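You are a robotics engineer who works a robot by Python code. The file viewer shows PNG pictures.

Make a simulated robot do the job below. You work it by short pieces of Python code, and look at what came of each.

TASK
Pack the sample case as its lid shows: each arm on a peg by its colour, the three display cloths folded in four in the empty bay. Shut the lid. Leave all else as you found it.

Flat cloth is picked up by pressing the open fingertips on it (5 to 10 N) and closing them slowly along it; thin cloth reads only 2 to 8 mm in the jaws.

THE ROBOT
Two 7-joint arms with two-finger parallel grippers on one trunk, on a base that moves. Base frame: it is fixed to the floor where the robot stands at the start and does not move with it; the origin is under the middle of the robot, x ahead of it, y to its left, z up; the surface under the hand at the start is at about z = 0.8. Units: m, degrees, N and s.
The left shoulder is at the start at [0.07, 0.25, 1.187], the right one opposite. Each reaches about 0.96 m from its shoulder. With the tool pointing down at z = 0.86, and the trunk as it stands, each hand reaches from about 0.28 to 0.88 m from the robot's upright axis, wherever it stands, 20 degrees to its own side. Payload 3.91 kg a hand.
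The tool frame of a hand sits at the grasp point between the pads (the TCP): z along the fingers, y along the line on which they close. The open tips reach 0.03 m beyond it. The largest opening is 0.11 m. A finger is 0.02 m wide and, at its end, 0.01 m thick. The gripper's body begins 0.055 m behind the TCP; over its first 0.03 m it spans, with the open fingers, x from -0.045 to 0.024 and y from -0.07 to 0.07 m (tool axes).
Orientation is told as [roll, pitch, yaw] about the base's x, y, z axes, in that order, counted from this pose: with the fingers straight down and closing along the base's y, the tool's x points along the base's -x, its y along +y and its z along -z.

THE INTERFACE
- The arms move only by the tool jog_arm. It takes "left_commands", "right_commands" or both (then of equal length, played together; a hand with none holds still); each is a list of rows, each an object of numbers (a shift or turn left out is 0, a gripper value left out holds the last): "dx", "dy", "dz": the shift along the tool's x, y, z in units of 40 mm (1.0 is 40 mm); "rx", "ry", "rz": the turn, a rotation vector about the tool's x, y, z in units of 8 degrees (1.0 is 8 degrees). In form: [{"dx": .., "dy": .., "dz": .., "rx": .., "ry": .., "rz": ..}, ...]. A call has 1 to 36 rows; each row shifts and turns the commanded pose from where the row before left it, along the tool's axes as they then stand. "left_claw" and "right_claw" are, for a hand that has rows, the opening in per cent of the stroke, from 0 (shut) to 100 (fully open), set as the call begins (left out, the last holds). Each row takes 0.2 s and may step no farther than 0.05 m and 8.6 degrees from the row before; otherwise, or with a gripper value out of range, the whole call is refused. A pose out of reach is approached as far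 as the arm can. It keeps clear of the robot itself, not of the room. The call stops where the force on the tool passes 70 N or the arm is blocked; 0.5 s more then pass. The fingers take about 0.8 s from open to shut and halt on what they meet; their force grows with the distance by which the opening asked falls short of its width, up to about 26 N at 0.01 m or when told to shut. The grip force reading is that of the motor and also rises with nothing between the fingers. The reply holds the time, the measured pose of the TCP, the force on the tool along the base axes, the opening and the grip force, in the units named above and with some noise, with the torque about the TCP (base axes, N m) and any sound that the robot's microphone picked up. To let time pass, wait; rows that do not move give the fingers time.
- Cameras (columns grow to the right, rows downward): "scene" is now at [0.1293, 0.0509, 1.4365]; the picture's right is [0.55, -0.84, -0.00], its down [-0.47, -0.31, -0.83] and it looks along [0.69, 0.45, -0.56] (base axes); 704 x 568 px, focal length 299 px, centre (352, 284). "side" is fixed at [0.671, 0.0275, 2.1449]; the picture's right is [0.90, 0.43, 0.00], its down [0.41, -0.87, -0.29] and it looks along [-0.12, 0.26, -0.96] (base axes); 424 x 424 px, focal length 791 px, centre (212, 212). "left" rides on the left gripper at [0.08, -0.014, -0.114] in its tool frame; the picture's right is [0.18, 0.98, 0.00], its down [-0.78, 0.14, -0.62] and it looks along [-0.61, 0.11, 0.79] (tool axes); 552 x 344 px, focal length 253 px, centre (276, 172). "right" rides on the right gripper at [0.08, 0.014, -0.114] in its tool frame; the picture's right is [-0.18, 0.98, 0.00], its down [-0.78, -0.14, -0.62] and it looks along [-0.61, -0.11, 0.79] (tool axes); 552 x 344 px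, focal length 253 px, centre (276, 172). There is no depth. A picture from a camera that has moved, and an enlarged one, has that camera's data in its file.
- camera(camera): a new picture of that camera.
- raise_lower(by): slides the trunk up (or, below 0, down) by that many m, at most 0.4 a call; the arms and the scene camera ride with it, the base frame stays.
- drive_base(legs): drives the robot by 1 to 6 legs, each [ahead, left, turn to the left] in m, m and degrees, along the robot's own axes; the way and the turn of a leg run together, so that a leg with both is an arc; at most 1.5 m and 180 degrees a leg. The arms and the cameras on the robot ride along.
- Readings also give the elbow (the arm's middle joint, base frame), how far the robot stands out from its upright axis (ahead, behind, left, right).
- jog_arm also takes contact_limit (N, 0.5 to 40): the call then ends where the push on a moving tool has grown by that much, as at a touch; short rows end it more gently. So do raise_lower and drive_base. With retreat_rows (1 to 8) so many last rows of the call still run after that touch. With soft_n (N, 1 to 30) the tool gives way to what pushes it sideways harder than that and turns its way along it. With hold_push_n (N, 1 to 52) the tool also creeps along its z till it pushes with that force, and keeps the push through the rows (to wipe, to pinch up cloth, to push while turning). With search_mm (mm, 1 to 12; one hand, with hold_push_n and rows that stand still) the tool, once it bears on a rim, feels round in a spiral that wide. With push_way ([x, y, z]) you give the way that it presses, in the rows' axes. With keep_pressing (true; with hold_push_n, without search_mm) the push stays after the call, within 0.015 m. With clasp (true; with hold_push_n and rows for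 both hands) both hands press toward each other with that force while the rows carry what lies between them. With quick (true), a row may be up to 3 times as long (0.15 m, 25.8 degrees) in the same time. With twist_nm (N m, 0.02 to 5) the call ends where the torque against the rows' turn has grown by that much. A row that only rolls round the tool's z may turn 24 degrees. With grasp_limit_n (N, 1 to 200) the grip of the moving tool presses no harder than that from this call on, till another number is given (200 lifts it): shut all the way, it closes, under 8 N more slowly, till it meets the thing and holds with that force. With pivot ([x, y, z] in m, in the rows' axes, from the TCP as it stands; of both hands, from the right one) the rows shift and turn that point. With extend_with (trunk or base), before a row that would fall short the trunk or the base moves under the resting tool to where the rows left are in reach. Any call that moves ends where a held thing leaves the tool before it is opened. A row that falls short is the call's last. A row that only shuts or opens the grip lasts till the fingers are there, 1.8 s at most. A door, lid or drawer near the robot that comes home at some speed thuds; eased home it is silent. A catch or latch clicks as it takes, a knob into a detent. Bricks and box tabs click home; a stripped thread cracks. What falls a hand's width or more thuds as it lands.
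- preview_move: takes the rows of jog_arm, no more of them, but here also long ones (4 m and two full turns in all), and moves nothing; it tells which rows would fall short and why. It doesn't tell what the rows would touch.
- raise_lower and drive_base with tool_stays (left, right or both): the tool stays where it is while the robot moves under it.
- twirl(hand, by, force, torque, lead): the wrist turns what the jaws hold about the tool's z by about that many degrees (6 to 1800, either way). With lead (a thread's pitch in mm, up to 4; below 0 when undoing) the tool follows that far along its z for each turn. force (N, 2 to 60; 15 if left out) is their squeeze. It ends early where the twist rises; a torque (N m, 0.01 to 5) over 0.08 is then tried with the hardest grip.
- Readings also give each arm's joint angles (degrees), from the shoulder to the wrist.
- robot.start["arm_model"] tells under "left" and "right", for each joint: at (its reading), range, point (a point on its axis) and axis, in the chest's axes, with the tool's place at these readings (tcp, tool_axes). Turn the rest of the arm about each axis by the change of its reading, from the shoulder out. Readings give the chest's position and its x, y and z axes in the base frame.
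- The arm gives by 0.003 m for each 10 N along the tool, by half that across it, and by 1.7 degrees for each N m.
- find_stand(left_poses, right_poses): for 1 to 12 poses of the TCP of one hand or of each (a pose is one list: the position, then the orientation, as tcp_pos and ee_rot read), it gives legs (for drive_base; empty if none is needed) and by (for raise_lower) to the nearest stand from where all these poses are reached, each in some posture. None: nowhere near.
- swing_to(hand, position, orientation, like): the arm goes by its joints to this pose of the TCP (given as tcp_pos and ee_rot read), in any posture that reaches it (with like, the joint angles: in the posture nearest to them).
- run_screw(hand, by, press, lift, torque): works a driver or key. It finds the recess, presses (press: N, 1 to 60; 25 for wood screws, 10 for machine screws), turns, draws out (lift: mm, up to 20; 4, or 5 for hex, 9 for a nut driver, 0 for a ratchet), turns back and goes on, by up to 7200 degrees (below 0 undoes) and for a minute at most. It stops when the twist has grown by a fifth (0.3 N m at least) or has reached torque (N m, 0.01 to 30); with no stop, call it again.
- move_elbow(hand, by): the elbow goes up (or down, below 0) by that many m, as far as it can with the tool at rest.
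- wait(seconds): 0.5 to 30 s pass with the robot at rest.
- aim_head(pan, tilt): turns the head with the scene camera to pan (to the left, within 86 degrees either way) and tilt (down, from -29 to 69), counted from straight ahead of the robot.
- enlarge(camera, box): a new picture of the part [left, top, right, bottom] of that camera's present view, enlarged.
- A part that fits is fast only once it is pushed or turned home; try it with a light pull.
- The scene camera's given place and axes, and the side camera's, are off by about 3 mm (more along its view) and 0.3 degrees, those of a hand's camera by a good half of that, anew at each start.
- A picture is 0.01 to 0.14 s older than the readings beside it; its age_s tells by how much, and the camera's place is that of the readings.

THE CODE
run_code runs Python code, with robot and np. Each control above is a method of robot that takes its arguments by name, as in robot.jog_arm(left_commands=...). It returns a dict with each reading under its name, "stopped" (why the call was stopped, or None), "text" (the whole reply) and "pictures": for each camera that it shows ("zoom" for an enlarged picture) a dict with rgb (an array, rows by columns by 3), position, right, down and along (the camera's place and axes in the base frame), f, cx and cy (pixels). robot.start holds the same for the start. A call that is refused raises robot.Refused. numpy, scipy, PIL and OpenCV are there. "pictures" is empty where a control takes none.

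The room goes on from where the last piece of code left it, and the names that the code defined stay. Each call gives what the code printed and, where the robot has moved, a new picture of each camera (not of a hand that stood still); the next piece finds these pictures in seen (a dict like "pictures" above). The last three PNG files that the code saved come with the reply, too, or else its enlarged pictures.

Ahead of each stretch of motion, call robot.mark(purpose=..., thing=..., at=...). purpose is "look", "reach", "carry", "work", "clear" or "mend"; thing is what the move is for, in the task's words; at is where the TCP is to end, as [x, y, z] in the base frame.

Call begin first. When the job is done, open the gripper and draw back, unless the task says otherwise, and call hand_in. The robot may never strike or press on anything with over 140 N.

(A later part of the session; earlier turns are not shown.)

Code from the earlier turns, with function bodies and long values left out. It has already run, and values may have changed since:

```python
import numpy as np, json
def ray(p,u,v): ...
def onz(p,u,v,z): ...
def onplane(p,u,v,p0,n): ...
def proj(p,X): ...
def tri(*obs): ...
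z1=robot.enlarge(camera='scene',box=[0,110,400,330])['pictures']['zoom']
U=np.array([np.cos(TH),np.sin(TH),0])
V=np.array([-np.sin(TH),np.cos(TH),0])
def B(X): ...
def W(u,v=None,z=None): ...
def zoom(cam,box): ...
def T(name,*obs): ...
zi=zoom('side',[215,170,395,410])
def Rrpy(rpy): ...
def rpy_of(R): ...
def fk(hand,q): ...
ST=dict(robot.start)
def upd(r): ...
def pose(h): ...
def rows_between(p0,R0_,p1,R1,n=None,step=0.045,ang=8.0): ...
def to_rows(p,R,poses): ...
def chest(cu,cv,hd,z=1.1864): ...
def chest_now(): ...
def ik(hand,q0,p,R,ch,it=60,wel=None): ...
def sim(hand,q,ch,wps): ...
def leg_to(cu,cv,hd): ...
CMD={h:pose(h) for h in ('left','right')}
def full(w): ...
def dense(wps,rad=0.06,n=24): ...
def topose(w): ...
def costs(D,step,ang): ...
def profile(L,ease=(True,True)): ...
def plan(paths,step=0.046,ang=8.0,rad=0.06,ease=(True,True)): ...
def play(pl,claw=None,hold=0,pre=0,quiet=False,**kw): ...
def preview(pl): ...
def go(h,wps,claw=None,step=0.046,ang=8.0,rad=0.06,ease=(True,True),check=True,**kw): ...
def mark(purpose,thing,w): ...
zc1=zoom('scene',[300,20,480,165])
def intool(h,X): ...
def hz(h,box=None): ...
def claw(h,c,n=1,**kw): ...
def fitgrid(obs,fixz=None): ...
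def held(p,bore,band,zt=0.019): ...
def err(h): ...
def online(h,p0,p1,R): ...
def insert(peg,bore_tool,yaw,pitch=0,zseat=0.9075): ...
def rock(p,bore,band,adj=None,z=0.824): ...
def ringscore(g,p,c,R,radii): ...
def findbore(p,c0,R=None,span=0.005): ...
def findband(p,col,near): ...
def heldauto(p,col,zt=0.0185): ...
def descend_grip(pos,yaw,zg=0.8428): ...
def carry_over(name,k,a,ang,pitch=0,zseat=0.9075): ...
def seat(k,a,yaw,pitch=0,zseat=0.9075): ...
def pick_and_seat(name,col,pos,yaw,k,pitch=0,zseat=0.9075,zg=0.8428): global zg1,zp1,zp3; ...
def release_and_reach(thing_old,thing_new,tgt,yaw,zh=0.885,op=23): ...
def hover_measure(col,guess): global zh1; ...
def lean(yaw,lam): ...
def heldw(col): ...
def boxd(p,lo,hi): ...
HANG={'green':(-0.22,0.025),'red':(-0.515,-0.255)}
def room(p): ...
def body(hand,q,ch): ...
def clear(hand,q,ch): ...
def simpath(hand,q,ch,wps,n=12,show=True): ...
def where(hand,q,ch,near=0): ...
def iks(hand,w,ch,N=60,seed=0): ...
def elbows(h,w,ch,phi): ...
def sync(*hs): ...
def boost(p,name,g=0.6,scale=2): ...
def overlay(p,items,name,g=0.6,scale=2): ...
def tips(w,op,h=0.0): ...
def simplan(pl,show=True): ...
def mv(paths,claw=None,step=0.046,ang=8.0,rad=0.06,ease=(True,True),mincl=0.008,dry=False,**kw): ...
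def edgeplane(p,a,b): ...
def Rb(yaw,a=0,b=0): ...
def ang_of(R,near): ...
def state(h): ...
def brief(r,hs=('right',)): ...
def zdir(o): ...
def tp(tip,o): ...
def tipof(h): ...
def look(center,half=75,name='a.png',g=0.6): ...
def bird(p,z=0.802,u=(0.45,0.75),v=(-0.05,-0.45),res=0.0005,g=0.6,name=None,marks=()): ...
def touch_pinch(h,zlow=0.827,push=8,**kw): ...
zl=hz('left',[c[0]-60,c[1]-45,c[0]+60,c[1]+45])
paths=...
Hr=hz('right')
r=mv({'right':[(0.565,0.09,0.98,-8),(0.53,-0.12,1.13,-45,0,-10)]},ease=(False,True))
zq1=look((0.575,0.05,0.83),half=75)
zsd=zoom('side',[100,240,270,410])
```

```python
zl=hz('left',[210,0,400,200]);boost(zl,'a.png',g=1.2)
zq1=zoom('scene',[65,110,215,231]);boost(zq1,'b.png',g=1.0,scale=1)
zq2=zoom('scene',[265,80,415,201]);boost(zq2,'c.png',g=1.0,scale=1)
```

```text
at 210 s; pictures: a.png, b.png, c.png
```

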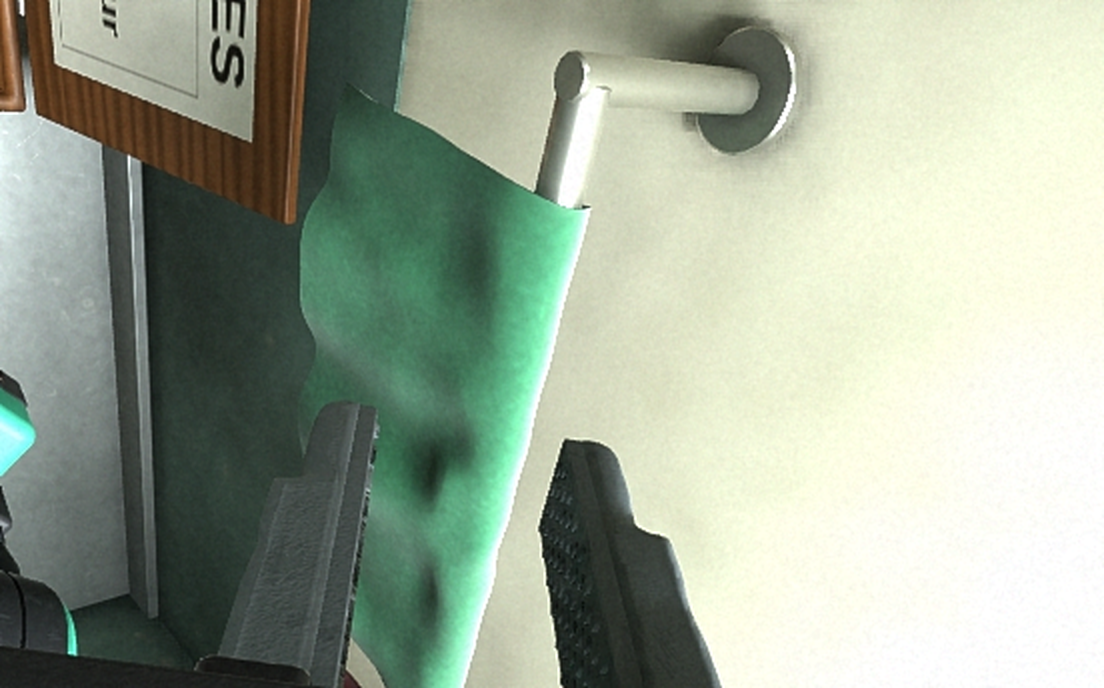

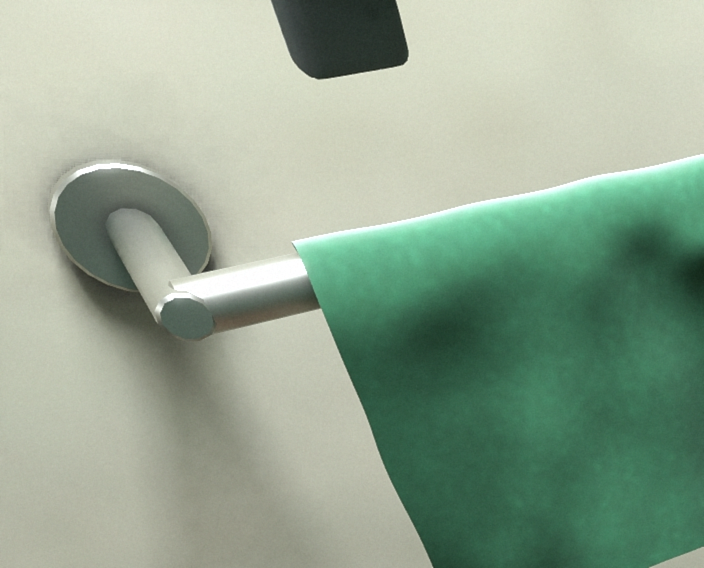

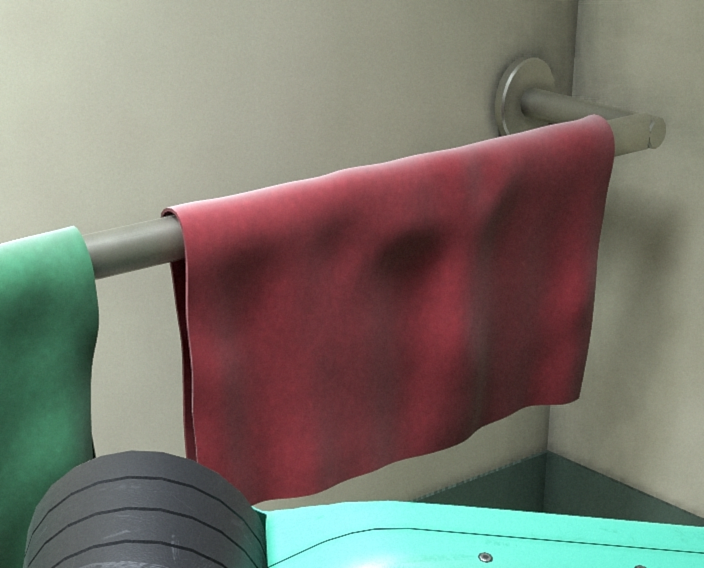

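```python
T('post end',(zl,286,37.5),(zq1,186,316),(zi,176,153))
T('post end L+side',(zl,286,37.5),(zi,176,153))
T('green top-left',(zl,294,104),(zq1,296,241),(zi,177,205))
T('green front BL',(zl,173,43),(zc1,78,441),(z1,132,367))
# rail axis from two planes
def axisplane(p,a,b): return edgeplane(p,a,b)
pl1=axisplane(zl,(290,52),(281,97));pl2=axisplane(zq1,(225,304),(305,283));pl3=axisplane(zi,(184,168),(178,203))
for v in (0.035,):
    for nm,pls in (('L+S',(pl1,pl2)),('L+side',(pl1,pl3)),('S+side',(pl2,pl3))):
        A=np.array([p[1] for p in pls]+[V]);b=np.array([p[1]@p[0] for p in pls]+[v]);print(nm,B(np.linalg.solve(A,b)))
X=W(0.697,0.035,1.352);print('dia',np.linalg.norm(X-zq1['position'])*np.hypot(305-298,309-257)/zq1['f']*np.cos(np.radians(40)))
for n,uv in dict(greenR=(88,255),redL=(178,238),redR=(613,138),postR=(655,132)).items(): print(n,B(onplane(zq2,*uv,W(0.690,0,0),U)))
```

```text
post end [0.6557 0.2286 1.3511] [0.6923 0.0547 1.3511] [0.0027 0.002  0.0015]
post end L+side [0.6566 0.2295 1.3471] [0.6933 0.0554 1.3471] [0.0012 0.0012]
green top-left [0.6694 0.1977 1.3636] [0.6976 0.0213 1.3636] [0.0018 0.0022 0.0015]
green front BL [0.6597 0.2011 1.2407] [0.6892 0.0271 1.2407] [0.0002 0.0006 0.0006]
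L+S [0.6917 0.035  1.3543]
L+side [0.6997 0.035  1.3472]
S+side [0.6994 0.035  1.3519]
dia 0.01573108589830902
greenR [ 0.69   -0.2236  1.3571]
redL [ 0.69   -0.2642  1.356 ]
redR [ 0.69   -0.5126  1.3567]
postR [ 0.69   -0.5427  1.3552]
at 210 s; pictures: none, as the robot has not moved
```

```python
sync('left','right')
oR=(-90,0,-40);zd_=zdir(oR);AX=np.array([0.698,0,1.350])
def railtip(v,d): return AX+[0,v,0]+zd_*d
paths={'left':[(0.57,0.005,1.46,*oR),tp(railtip(0.003,-0.06),oR),tp(railtip(0.003,-0.028),oR)],
       'right':[(0.545,-0.195,1.39,-82,0,-36),tp(railtip(-0.208,-0.075),oR),tp(railtip(-0.208,-0.028),oR)]}
mark('reach','green display cloth',tp(railtip(-0.208,0.006),oR))
r=mv(paths,claw={'left':36,'right':36},rad=0.04,hold=1)
zl=hz('left',[190,20,400,190]);boost(zl,'a.png',g=1.0)
zr_=hz('right',[160,20,370,190]);boost(zr_,'b.png',g=1.0)
zq1=zoom('scene',[90,70,320,255]);boost(zq1,'c.png',g=1.0,scale=1)
```

```text
sim left n 11 q [ 135.   32. -107.  104.   89.  -93.    4.] err 0.000 limit 14 elb [0.55 0.37 1.53] (0.086, 'green', 'motor')
sim right n 11 q [ 102.   20.  -67.   83. -105.   85.  -56.] err 0.000 limit 21 elb [ 0.27 -0.4   1.37] (0.054, 'rwall', 'elbow')
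left rows 12 err mm [-0.6  0.7  0.6] rot err [-0.2  0.   0. ]
right rows 12 err mm [ 0.4 -0.8  0.3] rot err [-0.1  0.2 -0.1]
t 213.1 stopped None
left uvz [0.6601 0.0037 1.395 ] ang [-90.    0.  -40.2] F [-1.   0.7 -0.2] w 0.0399 gf 0.2 q [135.3, 31.7, -106.1, 104.5, 88.5, -94.0, 4.1] elb [0.553 0.376 1.527]
right uvz [ 0.6612 -0.2088  1.3947] ang [-89.8   0.2 -40.1] F [-0.5 -0.3  1.6] w 0.0399 gf 0.1 q [101.8, 20.7, -67.0, 84.4, -105.0, 85.1, -55.4] elb [ 0.271 -0.401  1.367]
at 213 s; pictures: scene, right, left, side, a.png, b.png, c.png
```

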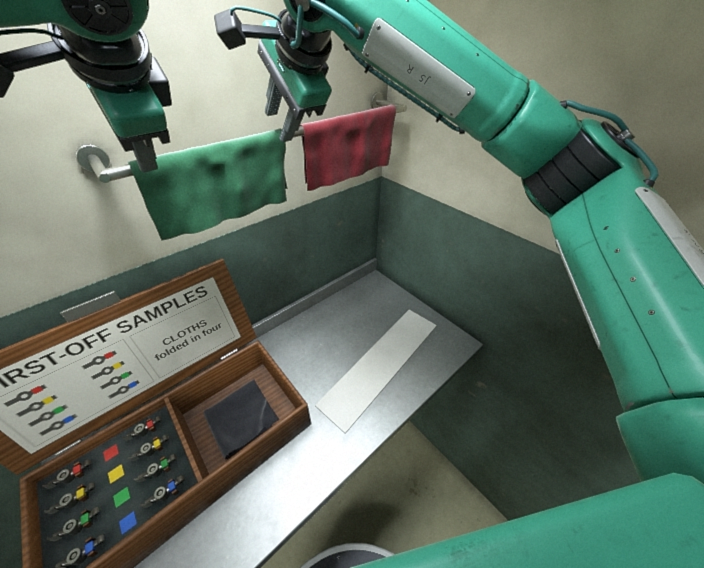

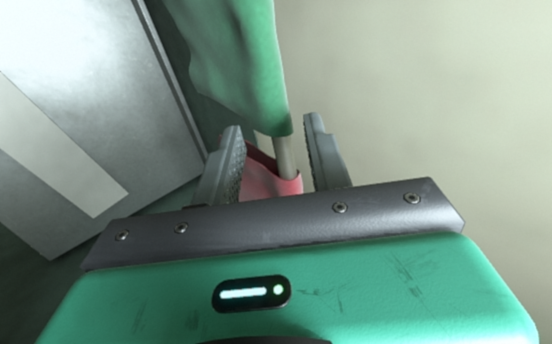

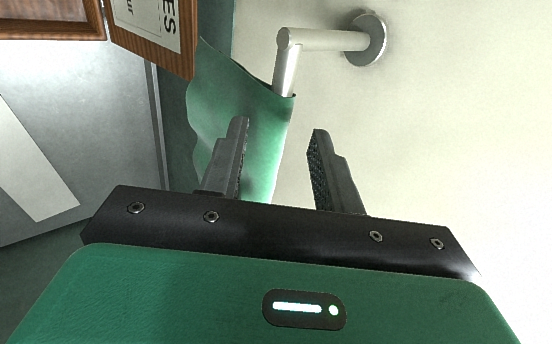

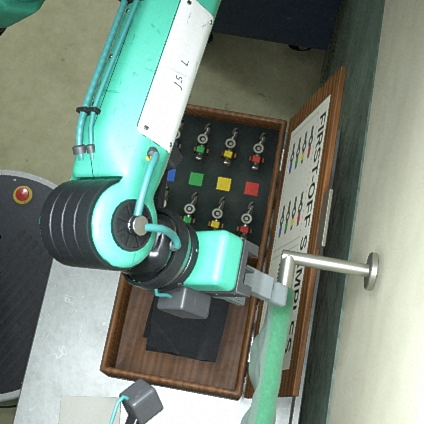

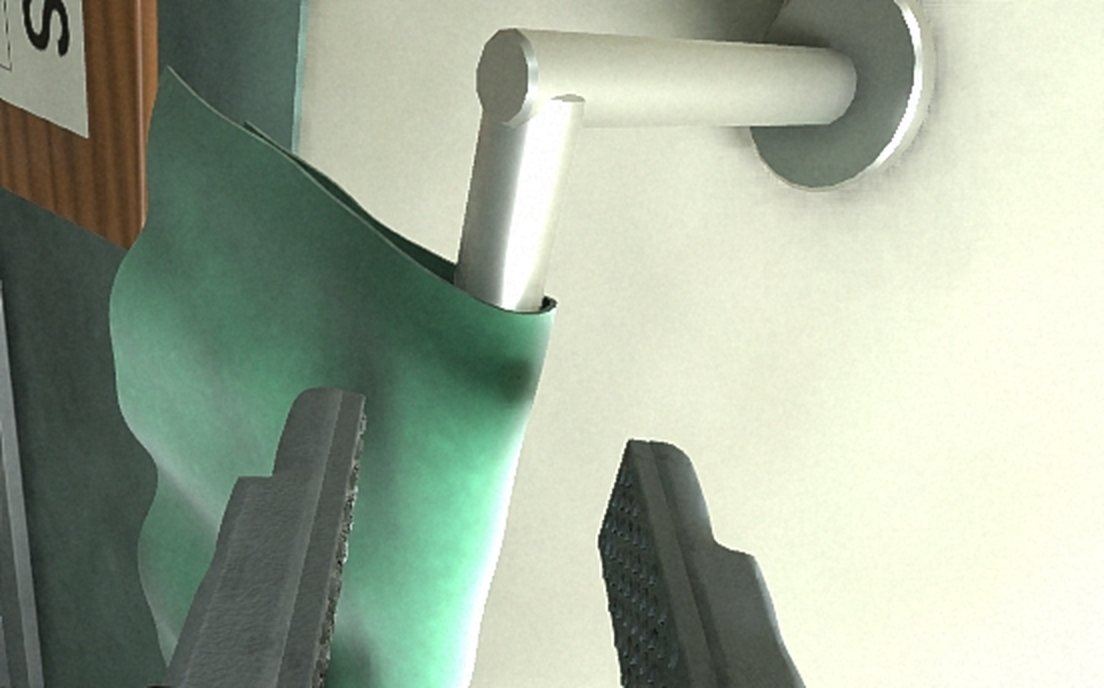

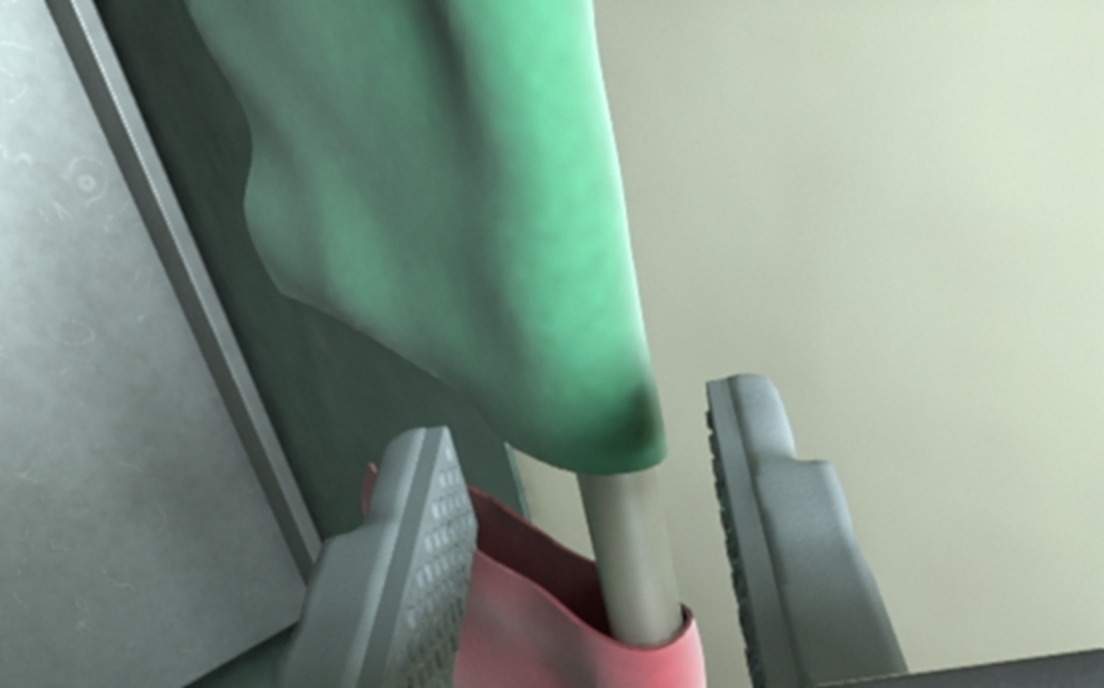

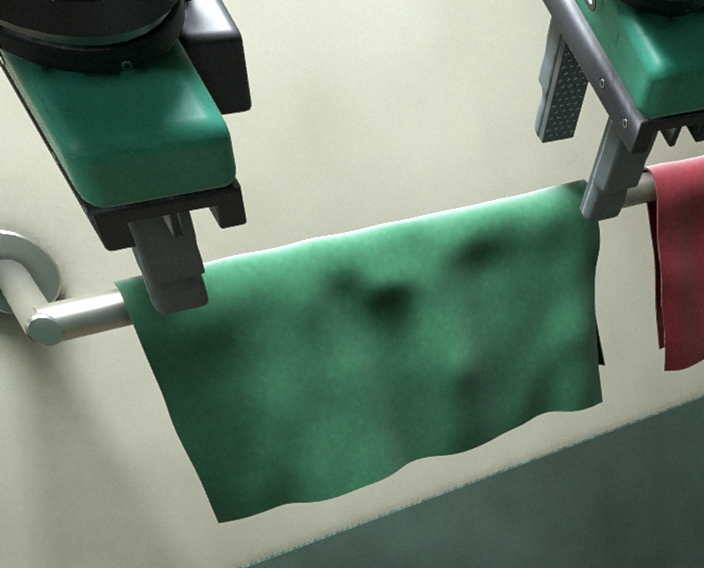

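```python
def railfit(p,l1,l2,h,rad=0.008):
    P,R=p['tcp'];o,n1=edgeplane(p,*l1);_,n2=edgeplane(p,*l2)
    # axis along V: solve in the u-z plane
    a=np.array([B(n1)[[0,2]],B(n2)[[0,2]]]);ob=B(o)[[0,2]];best=None
    for s1 in(1,-1):
        X=ob+np.linalg.solve(a,[s1*rad*np.linalg.norm(a[0]),-s1*np.sign(a[0]@a[1])*rad*np.linalg.norm(a[1])])
        t=R.T@(W(X[0],B(P)[1],X[1])-P)
        if t[2]>-0.1: best=(X,t)
    print(h,'axis u,z',best[0],'in tool',best[1]);return best[1]
tl=railfit(zl,((240.5,55),(228,135)),((292,55),(272,145)),'left')
tr=railfit(zr_,((290,240),(305,315)),((332,238),(341,305)),'right')
for h,p,uv in (('left',zl,(255,156)),('right',zr_,(305,237))):
    P,R=p['tcp'];print(h,'edge',R.T@(onplane(p,*uv,P+R[:,2]*0.048,R[:,2])-P))
T('front BL',(zl,84,33),(zq1,220,521))
print('back BL',B(onplane(zl,123,61,W(0,0.022,0),V)),B(onplane(zl,123,61,W(0,0.026,0),V)))
T('front BR',(zq1,602,402),(zc1,522,402),(z1,412,313));T('back BR',(zq1,604,364),(zc1,535,355),(z1,419,292))
T('red front BL',(zq1,665,369),(zc1,605,380));T('red back BL',(zq1,658,347),(zc1,603,352))
```

```text
left axis u,z [0.6968 1.3479] in tool [-0.     -0.0024  0.0596]
right axis u,z [0.6978 1.3594] in tool [-0.0002  0.0053  0.0506]
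left edge [ 0.0189 -0.0003  0.048 ]
right edge [-0.0137  0.0018  0.048 ]
front BL [0.6621 0.2025 1.2401] [0.6918 0.0279 1.2401] [0.0015 0.0015]
back BL [0.7027 0.022  1.2547] [0.6944 0.026  1.2686]
front BR [ 0.7109 -0.025   1.2377] [ 0.6813 -0.2046  1.2377] [0.0006 0.0008 0.0003]
back BR [ 0.7339 -0.0358  1.2525] [ 0.7008 -0.2209  1.2525] [0.0006 0.0005 0.0003]
red front BL [ 0.7396 -0.0787  1.2382] [ 0.6954 -0.2638  1.2382] [0.0002 0.0002]
red back BL [ 0.7535 -0.0798  1.2481] [ 0.7086 -0.2684  1.2481] [0.0006 0.0006]
at 213 s; pictures: none, as the robot has not moved
```

```python
sync('left','right')
P,R=zr_['tcp'];print('right rail at depth .058',R.T@(onplane(zr_,317,275,P+R[:,2]*0.058,R[:,2])-P))
def shift(h,d):
    p,R=CMD[h];s=state(h);return (*B(p+R@np.array(d)),*s[3:])
paths={'left':[shift('left',(0.002,-0.0024,0.015)),shift('left',(0.002,-0.0024,0.0385))],'right':[shift('right',(0.002,0.004,0.015)),shift('right',(0.002,0.004,0.037))]}
r=mv(paths,step=0.015,rad=0.01,contact_limit=4)
if not r['stopped']:
    r=robot.jog_arm(left_commands=[{'dx':0.}]*3,right_commands=[{'dx':0.}]*3,left_claw=0,right_claw=0,grasp_limit_n=9);brief(r,('left','right'))
zl=hz('left',[190,40,400,190]);boost(zl,'a.png',g=1.0)
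zr_=hz('right',[160,40,370,190]);boost(zr_,'b.png',g=1.0)
zq1=zoom('scene',[90,70,320,255]);boost(zq1,'c.png',g=1.0,scale=1)
```

```text
right rail at depth .058 [-0.0378  0.0027  0.058 ]
sim left n 4 q [ 132.   33. -108.  104.   85.  -91.    4.] err 0.000 limit 22 elb [0.57 0.38 1.51] (0.049, 'green', 'motor')
sim right n 4 q [ 100.   18.  -69.   80. -107.   82.  -57.] err 0.000 limit 31 elb [ 0.29 -0.39  1.35] (0.051, 'green', 'body')
left rows 4 err mm [-0.2 -0.5  0.6] rot err [-0.  -0.1  0.1]
right rows 4 err mm [ 0.6 -0.5 -0.1] rot err [ 0. -0.  0.]
t 215.8 stopped None
left uvz [0.683  0.0052 1.3646] ang [-90.1  -0.1 -40.2] F [-1.   0.6 -0.6] w 0.0399 gf 0.1 q [133.0, 32.8, -108.6, 105.0, 85.4, -90.9, 4.3] elb [0.564 0.379 1.514]
right uvz [ 0.6887 -0.2071  1.3689] ang [-89.8   0.2 -40.1] F [-0.2 -0.4  1.3] w 0.0399 gf 0.0 q [99.9, 18.5, -68.6, 81.2, -107.1, 82.2, -56.5] elb [ 0.284 -0.392  1.356]
t 218.3 stopped None
left uvz [0.6837 0.0047 1.3658] ang [-89.9   0.1 -40.2] F [1.2 1.4 2.4] w 0.0186 gf 7.4 q [132.9, 32.8, -108.5, 104.6, 85.4, -90.9, 4.1] elb [0.563 0.377 1.513]
right uvz [ 0.6866 -0.2069  1.3673] ang [-89.8  -0.1 -39.5] F [-6.9 -0.4  1.5] w 0.0186 gf 7.5 q [100.0, 18.5, -68.8, 81.2, -106.8, 82.7, -56.5] elb [ 0.284 -0.392  1.356]
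at 219 s; pictures: scene, right, left, side, a.png, b.png, c.png
```

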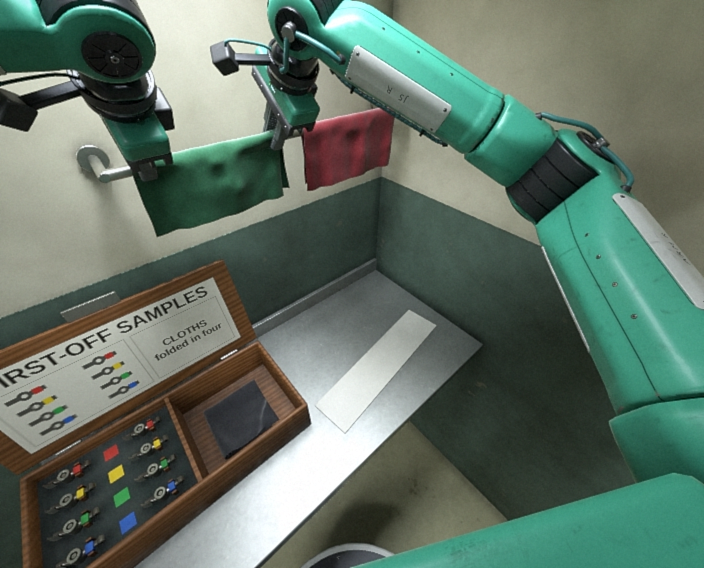

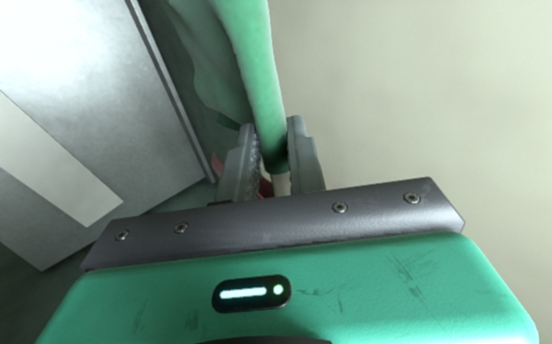

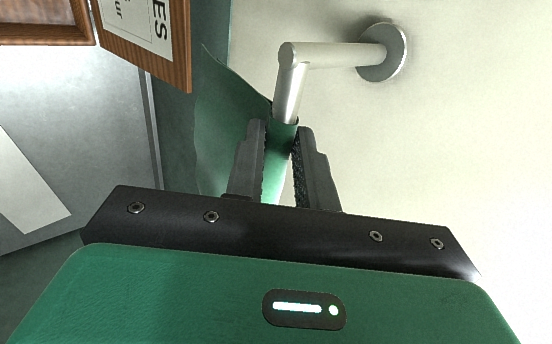

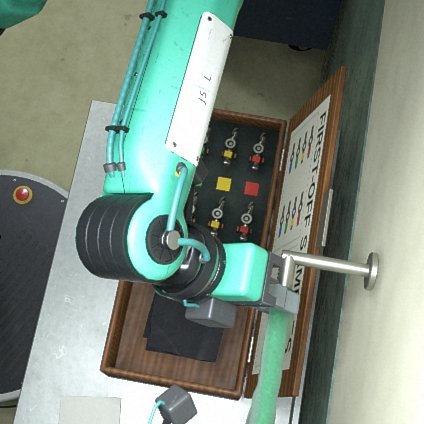

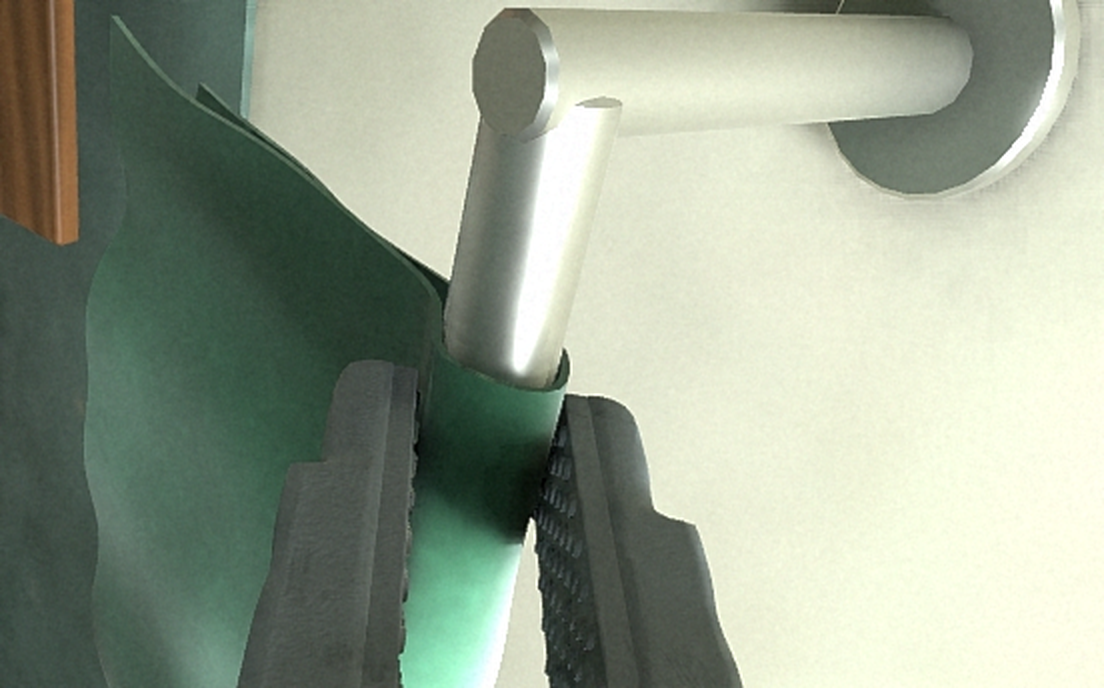

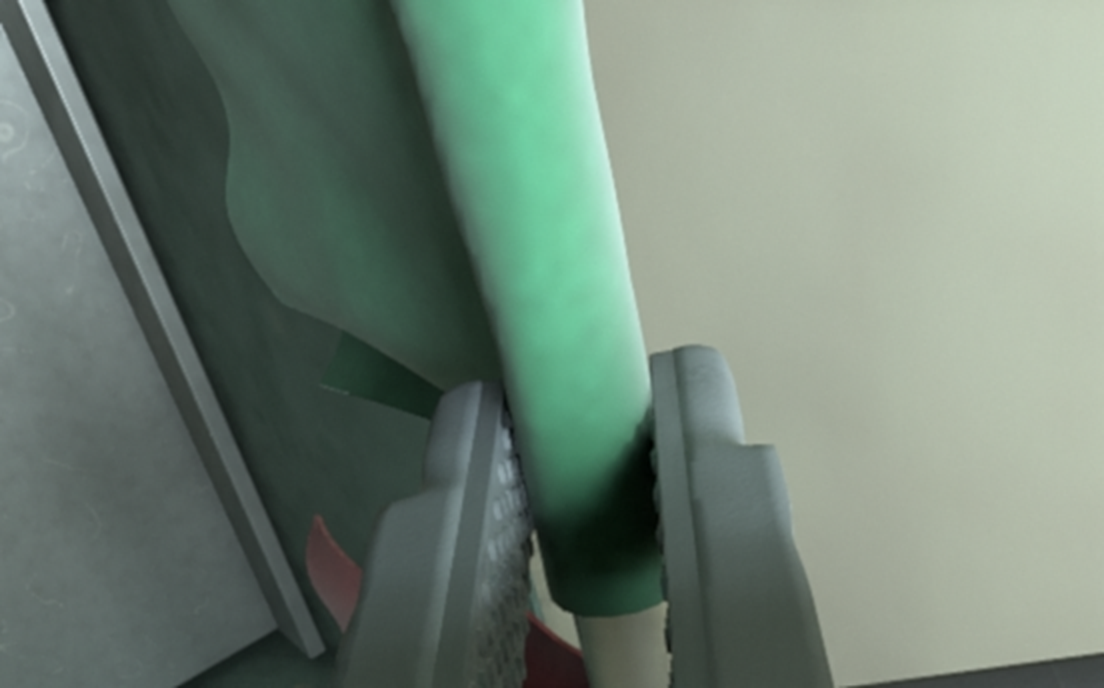

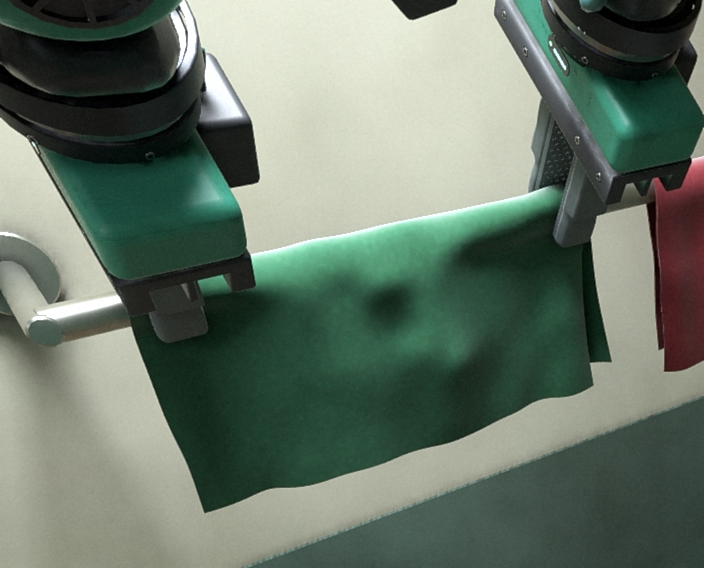

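```python
mark('work','green display cloth',shift('right',(0,-0.003,-0.024)))
paths={'left':[shift('left',(0,0.0013,-0.004)),shift('left',(0,0.0013,-0.021))],'right':[shift('right',(0,-0.003,-0.004)),shift('right',(0,-0.003,-0.021))]}
r=mv(paths,step=0.0022,rad=0.001,ease=(False,False),hold=3)
zl=hz('left',[190,40,400,190]);boost(zl,'a.png',g=1.0)
zr_=hz('right',[160,40,370,190]);boost(zr_,'b.png',g=1.0)
zq1=zoom('scene',[90,70,320,255]);boost(zq1,'c.png',g=1.0,scale=1)
```

```text
sim left n 10 q [ 134.   33. -108.  104.   87.  -92.    4.] err 0.000 limit 23 elb [0.56 0.38 1.52] (0.051, 'green', 'motor')
sim right n 10 q [ 101.   19.  -68.   82. -106.   84.  -56.] err 0.000 limit 31 elb [ 0.28 -0.4   1.36] (0.052, 'green', 'body')
left rows 13 err mm [ 0.3 -0.7  0.5] rot err [0.1 0.2 0.1]
right rows 13 err mm [-0.1  0.   0.5] rot err [-0.1  0.   0.1]
t 221.5 stopped None
left uvz [0.6709 0.005  1.3814] ang [-90.    0.2 -40.1] F [-0.6  0.5 -0.3] w 0.003 gf 8.2 q [134.2, 32.3, -107.1, 104.7, 87.2, -92.8, 4.1] elb [0.558 0.377 1.521]
right uvz [ 0.6721 -0.2067  1.3836] ang [-90.    0.2 -40.2] F [ 0.1 -0.2  1.5] w 0.011 gf 9.1 q [101.0, 19.9, -67.8, 83.5, -105.9, 83.8, -55.3] elb [ 0.276 -0.398  1.363]
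at 222 s; pictures: scene, right, left, side, a.png, b.png, c.png
```

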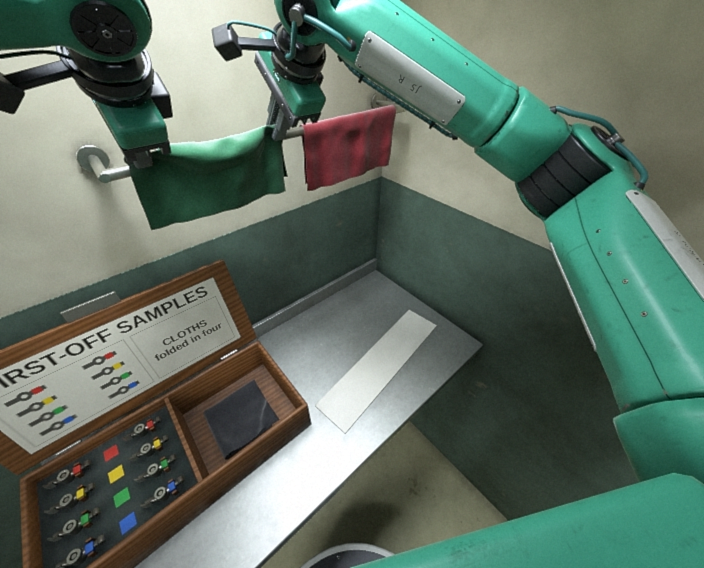

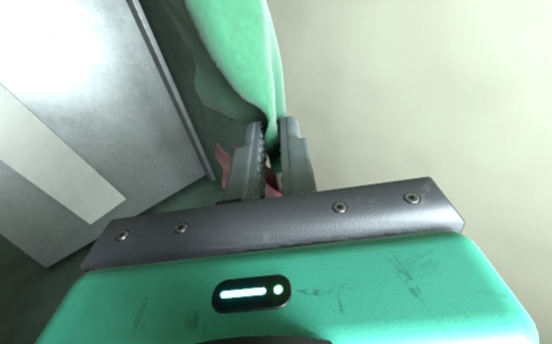

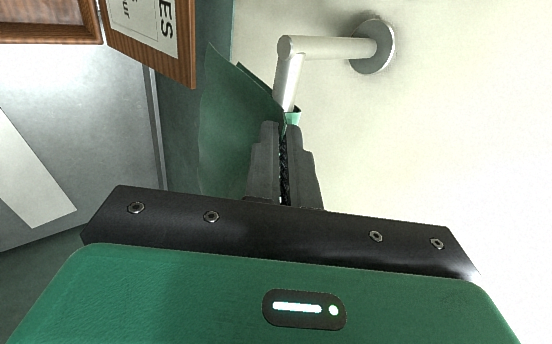

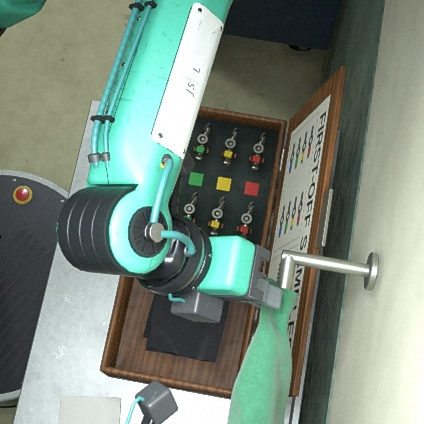

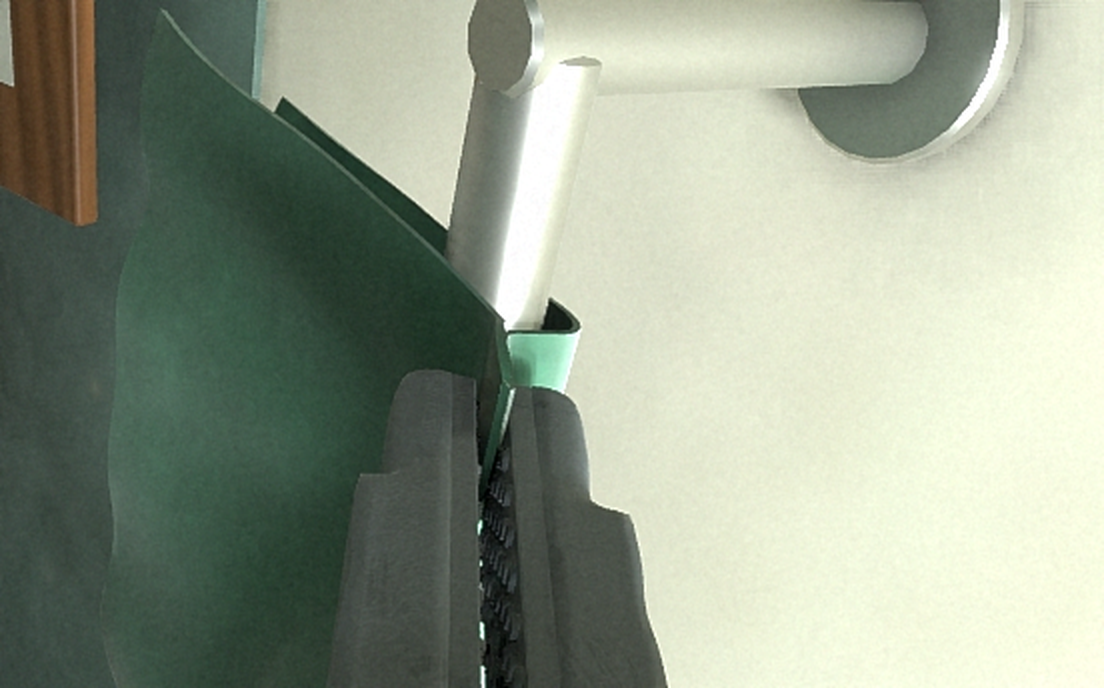

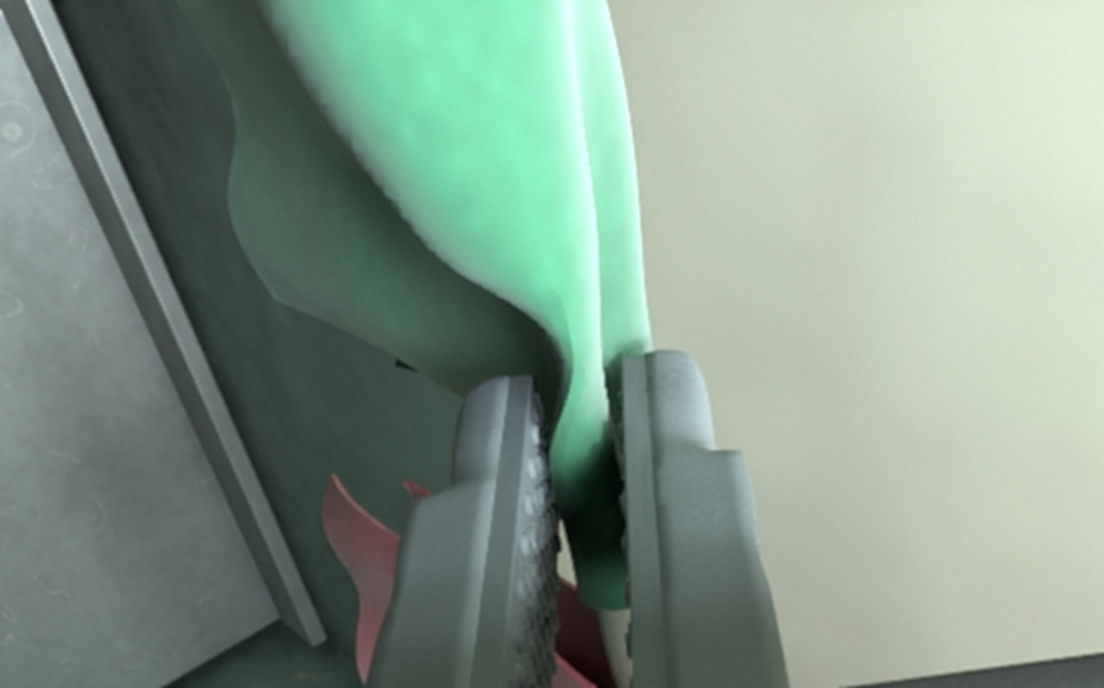

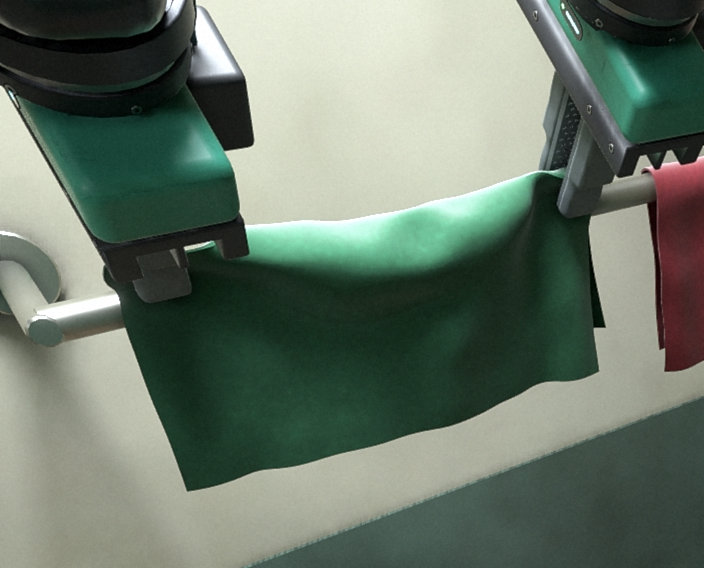

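```python
r=robot.jog_arm(left_commands=[{'dx':0.}]*2,right_commands=[{'dx':0.}]*2,left_claw=0,right_claw=0,grasp_limit_n=200);brief(r,('left','right'))
zr_=hz('right',[160,40,370,190]);boost(zr_,'b.png',g=1.0,scale=1)
```

```text
t 222.0 stopped None
left uvz [0.6711 0.0044 1.3815] ang [-90.    0.2 -40. ] F [-0.6  0.4 -0.2] w 0.0027 gf 26.2 q [134.1, 32.2, -107.1, 104.6, 87.2, -92.9, 4.0] elb [0.559 0.376 1.521]
right uvz [ 0.6724 -0.2073  1.3835] ang [-90.1   0.2 -40.1] F [ 0.  -0.2  1.4] w 0.0091 gf 18.9 q [101.0, 19.8, -67.8, 83.3, -105.9, 83.8, -55.4] elb [ 0.276 -0.398  1.363]
at 222 s; pictures: scene, side, b.png
```

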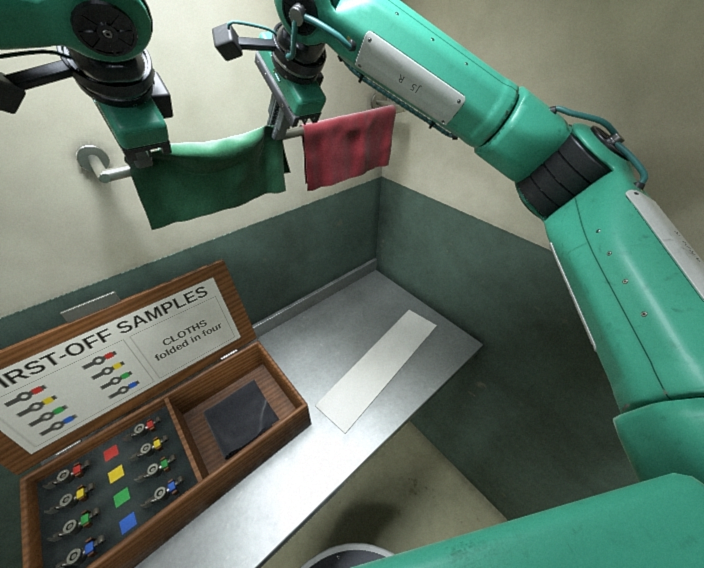

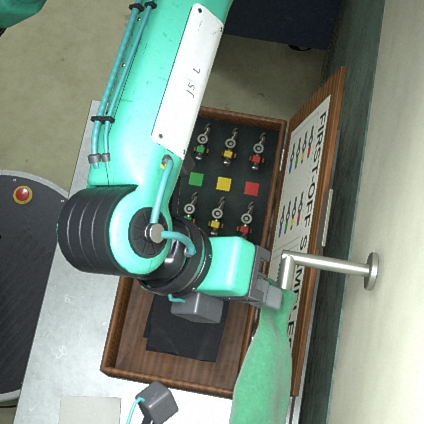

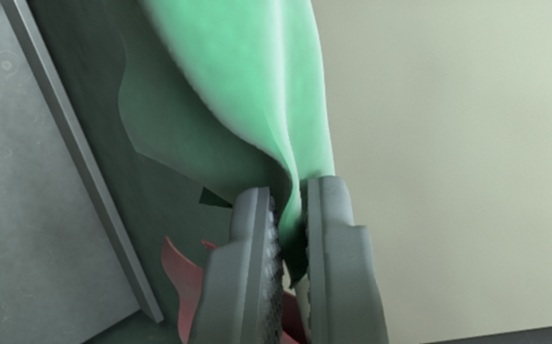

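```python
sync('left','right')
mark('carry','green display cloth',(0.66,-0.345,0.84))
paths={h:[tuple(state(h)+[-0.014,0,0.028,0,0,0])] for h in ('left','right')}
r=mv(paths,step=0.012,hold=1)
zr_=hz('right',[160,40,370,190]);boost(zr_,'b.png',g=1.0)
zq1=zoom('scene',[90,60,320,245]);boost(zq1,'c.png',g=1.0,scale=1)
```

```text
sim left n 4 q [ 136.   32. -106.  103.   90.  -95.    3.] err 0.000 limit 20 elb [0.55 0.37 1.53] (0.075, 'green', 'motor')
sim right n 4 q [ 103.   20.  -67.   82. -104.   86.  -56.] err 0.000 limit 29 elb [ 0.27 -0.4   1.38] (0.076, 'green', 'body')
left rows 5 err mm [-0.8  0.5 -0.4] rot err [-0. -0. -0.]
right rows 5 err mm [-0.   0.5 -0.3] rot err [0. 0. 0.]
t 223.4 stopped None
left uvz [0.6563 0.0049 1.4091] ang [-90.    0.2 -40. ] F [-0.7  0.9 -0.7] w 0.0027 gf 26.2 q [136.1, 31.5, -105.0, 103.5, 89.6, -95.4, 3.1] elb [0.55  0.376 1.531]
right uvz [ 0.6584 -0.2068  1.4112] ang [-90.1   0.2 -40.1] F [ 0.2 -0.1  1.2] w 0.0091 gf 19.1 q [103.3, 20.2, -66.5, 83.5, -104.0, 86.2, -55.4] elb [ 0.271 -0.398  1.378]
at 224 s; pictures: scene, right, left, side, b.png, c.png
```

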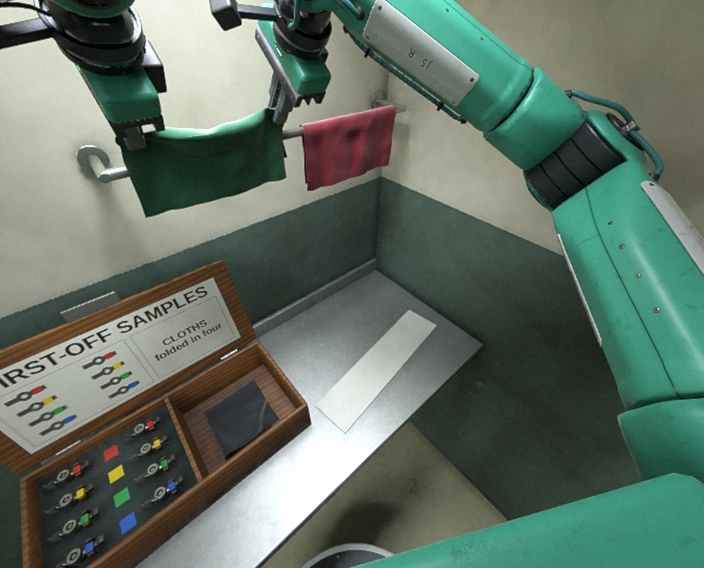

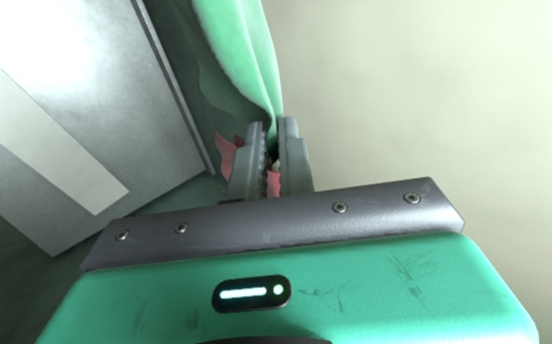

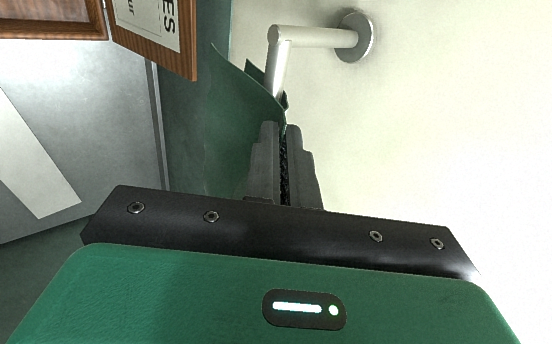

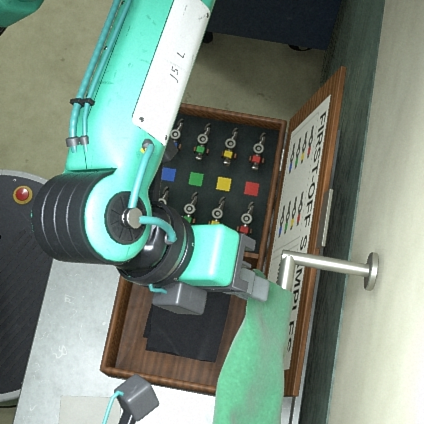

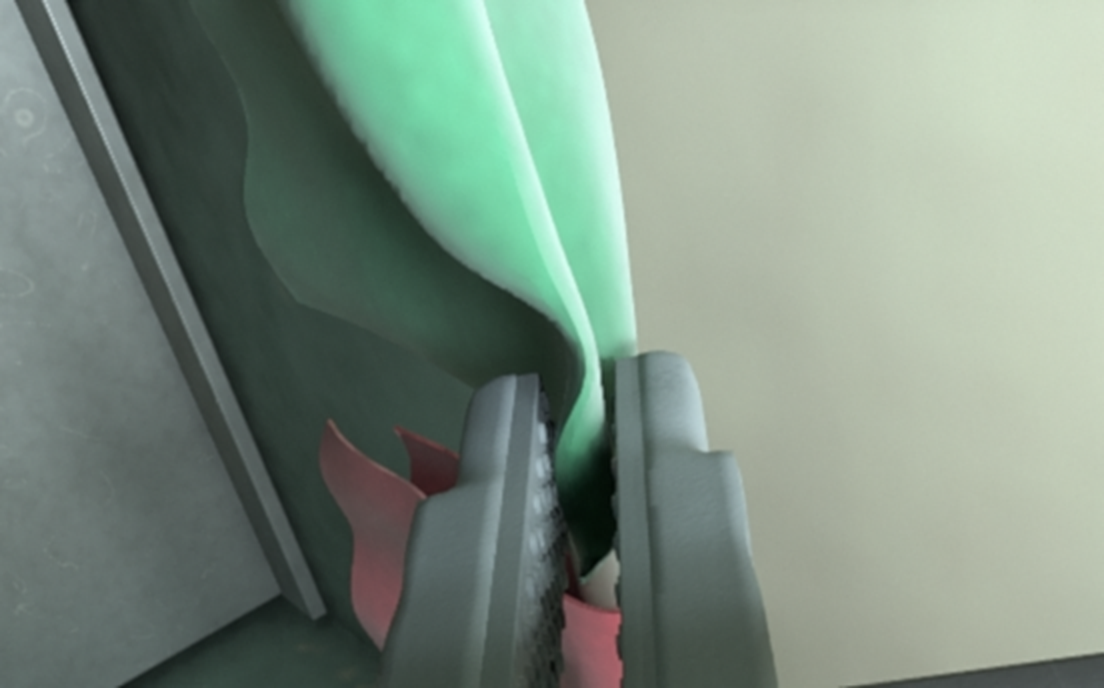

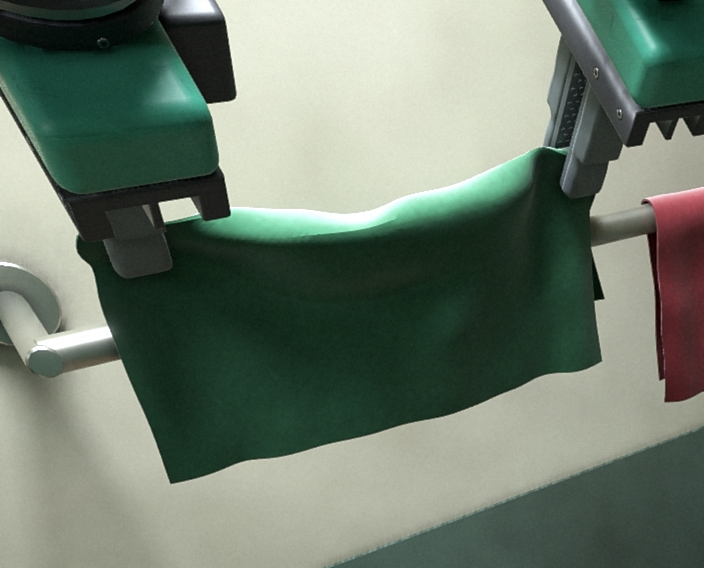

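```python
sync('left','right');print(tipof('left'),tipof('right'))
HANG.pop('green')
def both(seq,dv):
    "seq: (u,v_mid,z,a,b,extra); hands dv apart"
    return {'left':[tp((u,v+dv/2,z),(-90,a,b)) for u,v,z,a,b in seq],'right':[tp((u,v-dv/2,z),(-90,0,b)) for u,v,z,a,b in seq]}
seq1=[(0.635,-0.101,1.455,0,-36),(0.575,-0.12,1.43,0,-28),(0.57,-0.235,1.15,3,-20),(0.61,-0.249,1.02,5,-28)]
P1=both(seq1,0.218);pl=mv(P1,dry=True,step=0.035,rad=0.05)
seq2=[(0.72,-0.249,0.96,6,-38),(0.725,-0.249,0.90,6,-38),(0.685,-0.249,0.882,6,-38),(0.60,-0.249,0.812,6,-38),(0.57,-0.249,0.82,6,-35),(0.56,-0.249,0.9,4,-20)]
P2=both(seq2,0.218);ch=chest_now()
for h in('left','right'):
    q=np.array(ST[h+'_joint angles'])
    for w in pl[h]: q,e,_=ik(h,q,*topose(w),ch)
    simpath(h,q,ch,[pl[h][-1]]+P2[h])
```

```text
[0.6756 0.005  1.3861] [ 0.6777 -0.2067  1.3883]
sim left n 18 q [ 107.    6. -120.   94.   81.  -77.   28.] err 0.000 limit 13 elb [0.59 0.16 1.39] (0.057, 'rail', 'elbow')
sim right n 18 q [  73.   40.  -75.   93. -114.   68.  -66.] err 0.000 limit 14 elb [ 0.16 -0.48  1.19] (0.011, 'rwall', 'elbow')
[  0.7   -0.14   0.98 -90.     6.   -38.  ] [ 100.    4. -129.   81.   70.  -71.   24.] err 0.000 elb [0.6  0.15 1.34] (0.043, 'rail', 'elbow')
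[  0.71  -0.14   0.92 -90.     6.   -38.  ] [  94.    2. -131.   76.   66.  -68.   26.] err 0.000 elb [0.59 0.13 1.3 ] (0.04, 'rail', 'elbow')
[  0.67  -0.14   0.91 -90.     6.   -38.  ] [  93.    1. -132.   80.   65.  -70.   32.] err 0.000 elb [0.59 0.12 1.29] (0.043, 'rail', 'elbow')
[  0.58  -0.14   0.84 -90.     6.   -38.  ] [  86.   -5. -134.   81.   60.  -73.   43.] err 0.000 elb [0.56 0.09 1.24] (0.016, 'case', 'cam')
[  0.55  -0.14   0.84 -90.     6.   -35.  ] [  87.   -5. -132.   85.   63.  -74.   44.] err 0.000 elb [0.56 0.09 1.25] (0.017, 'case', 'cam')
[  0.55  -0.14   0.93 -90.     4.   -20.  ] [  94.    4. -122.   92.   76.  -71.   32.] err 0.000 elb [0.6  0.14 1.3 ] (0.038, 'case', 'cam')
[  0.7   -0.36   0.98 -90.     0.   -38.  ] [  69.   28.  -76.   72. -120.   51.  -72.] err 0.000 elb [ 0.22 -0.43  1.15] (0.021, 'rwall', 'elbow')
[  0.71  -0.36   0.92 -90.     0.   -38.  ] [  65.   25.  -77.   66. -121.   46.  -74.] err 0.000 elb [ 0.23 -0.41  1.13] (0.067, 'bwall', 'body')
[  0.67  -0.36   0.91 -90.     0.   -38.  ] [  62.   31.  -78.   74. -125.   45.  -69.] err 0.000 elb [ 0.19 -0.43  1.12] (0.064, 'rwall', 'elbow')
[  0.58  -0.36   0.84 -90.     0.   -38.  ] [  53.   39.  -79.   84. -135.   40.  -63.] err 0.000 elb [ 0.12 -0.45  1.09] (0.046, 'bench', 'body')
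[  0.55  -0.36   0.84 -90.     0.   -35.  ] [  53.   42.  -79.   90. -133.   44.  -62.] err 0.000 elb [ 0.1  -0.46  1.1 ] (0.034, 'rwall', 'elbow')
[  0.55  -0.36   0.93 -90.     0.   -20.  ] [  65.   41.  -79.   92. -117.   66.  -67.] err 0.000 elb [ 0.14 -0.47  1.15] (0.022, 'rwall', 'elbow')
at 224 s; pictures: scene, side
```

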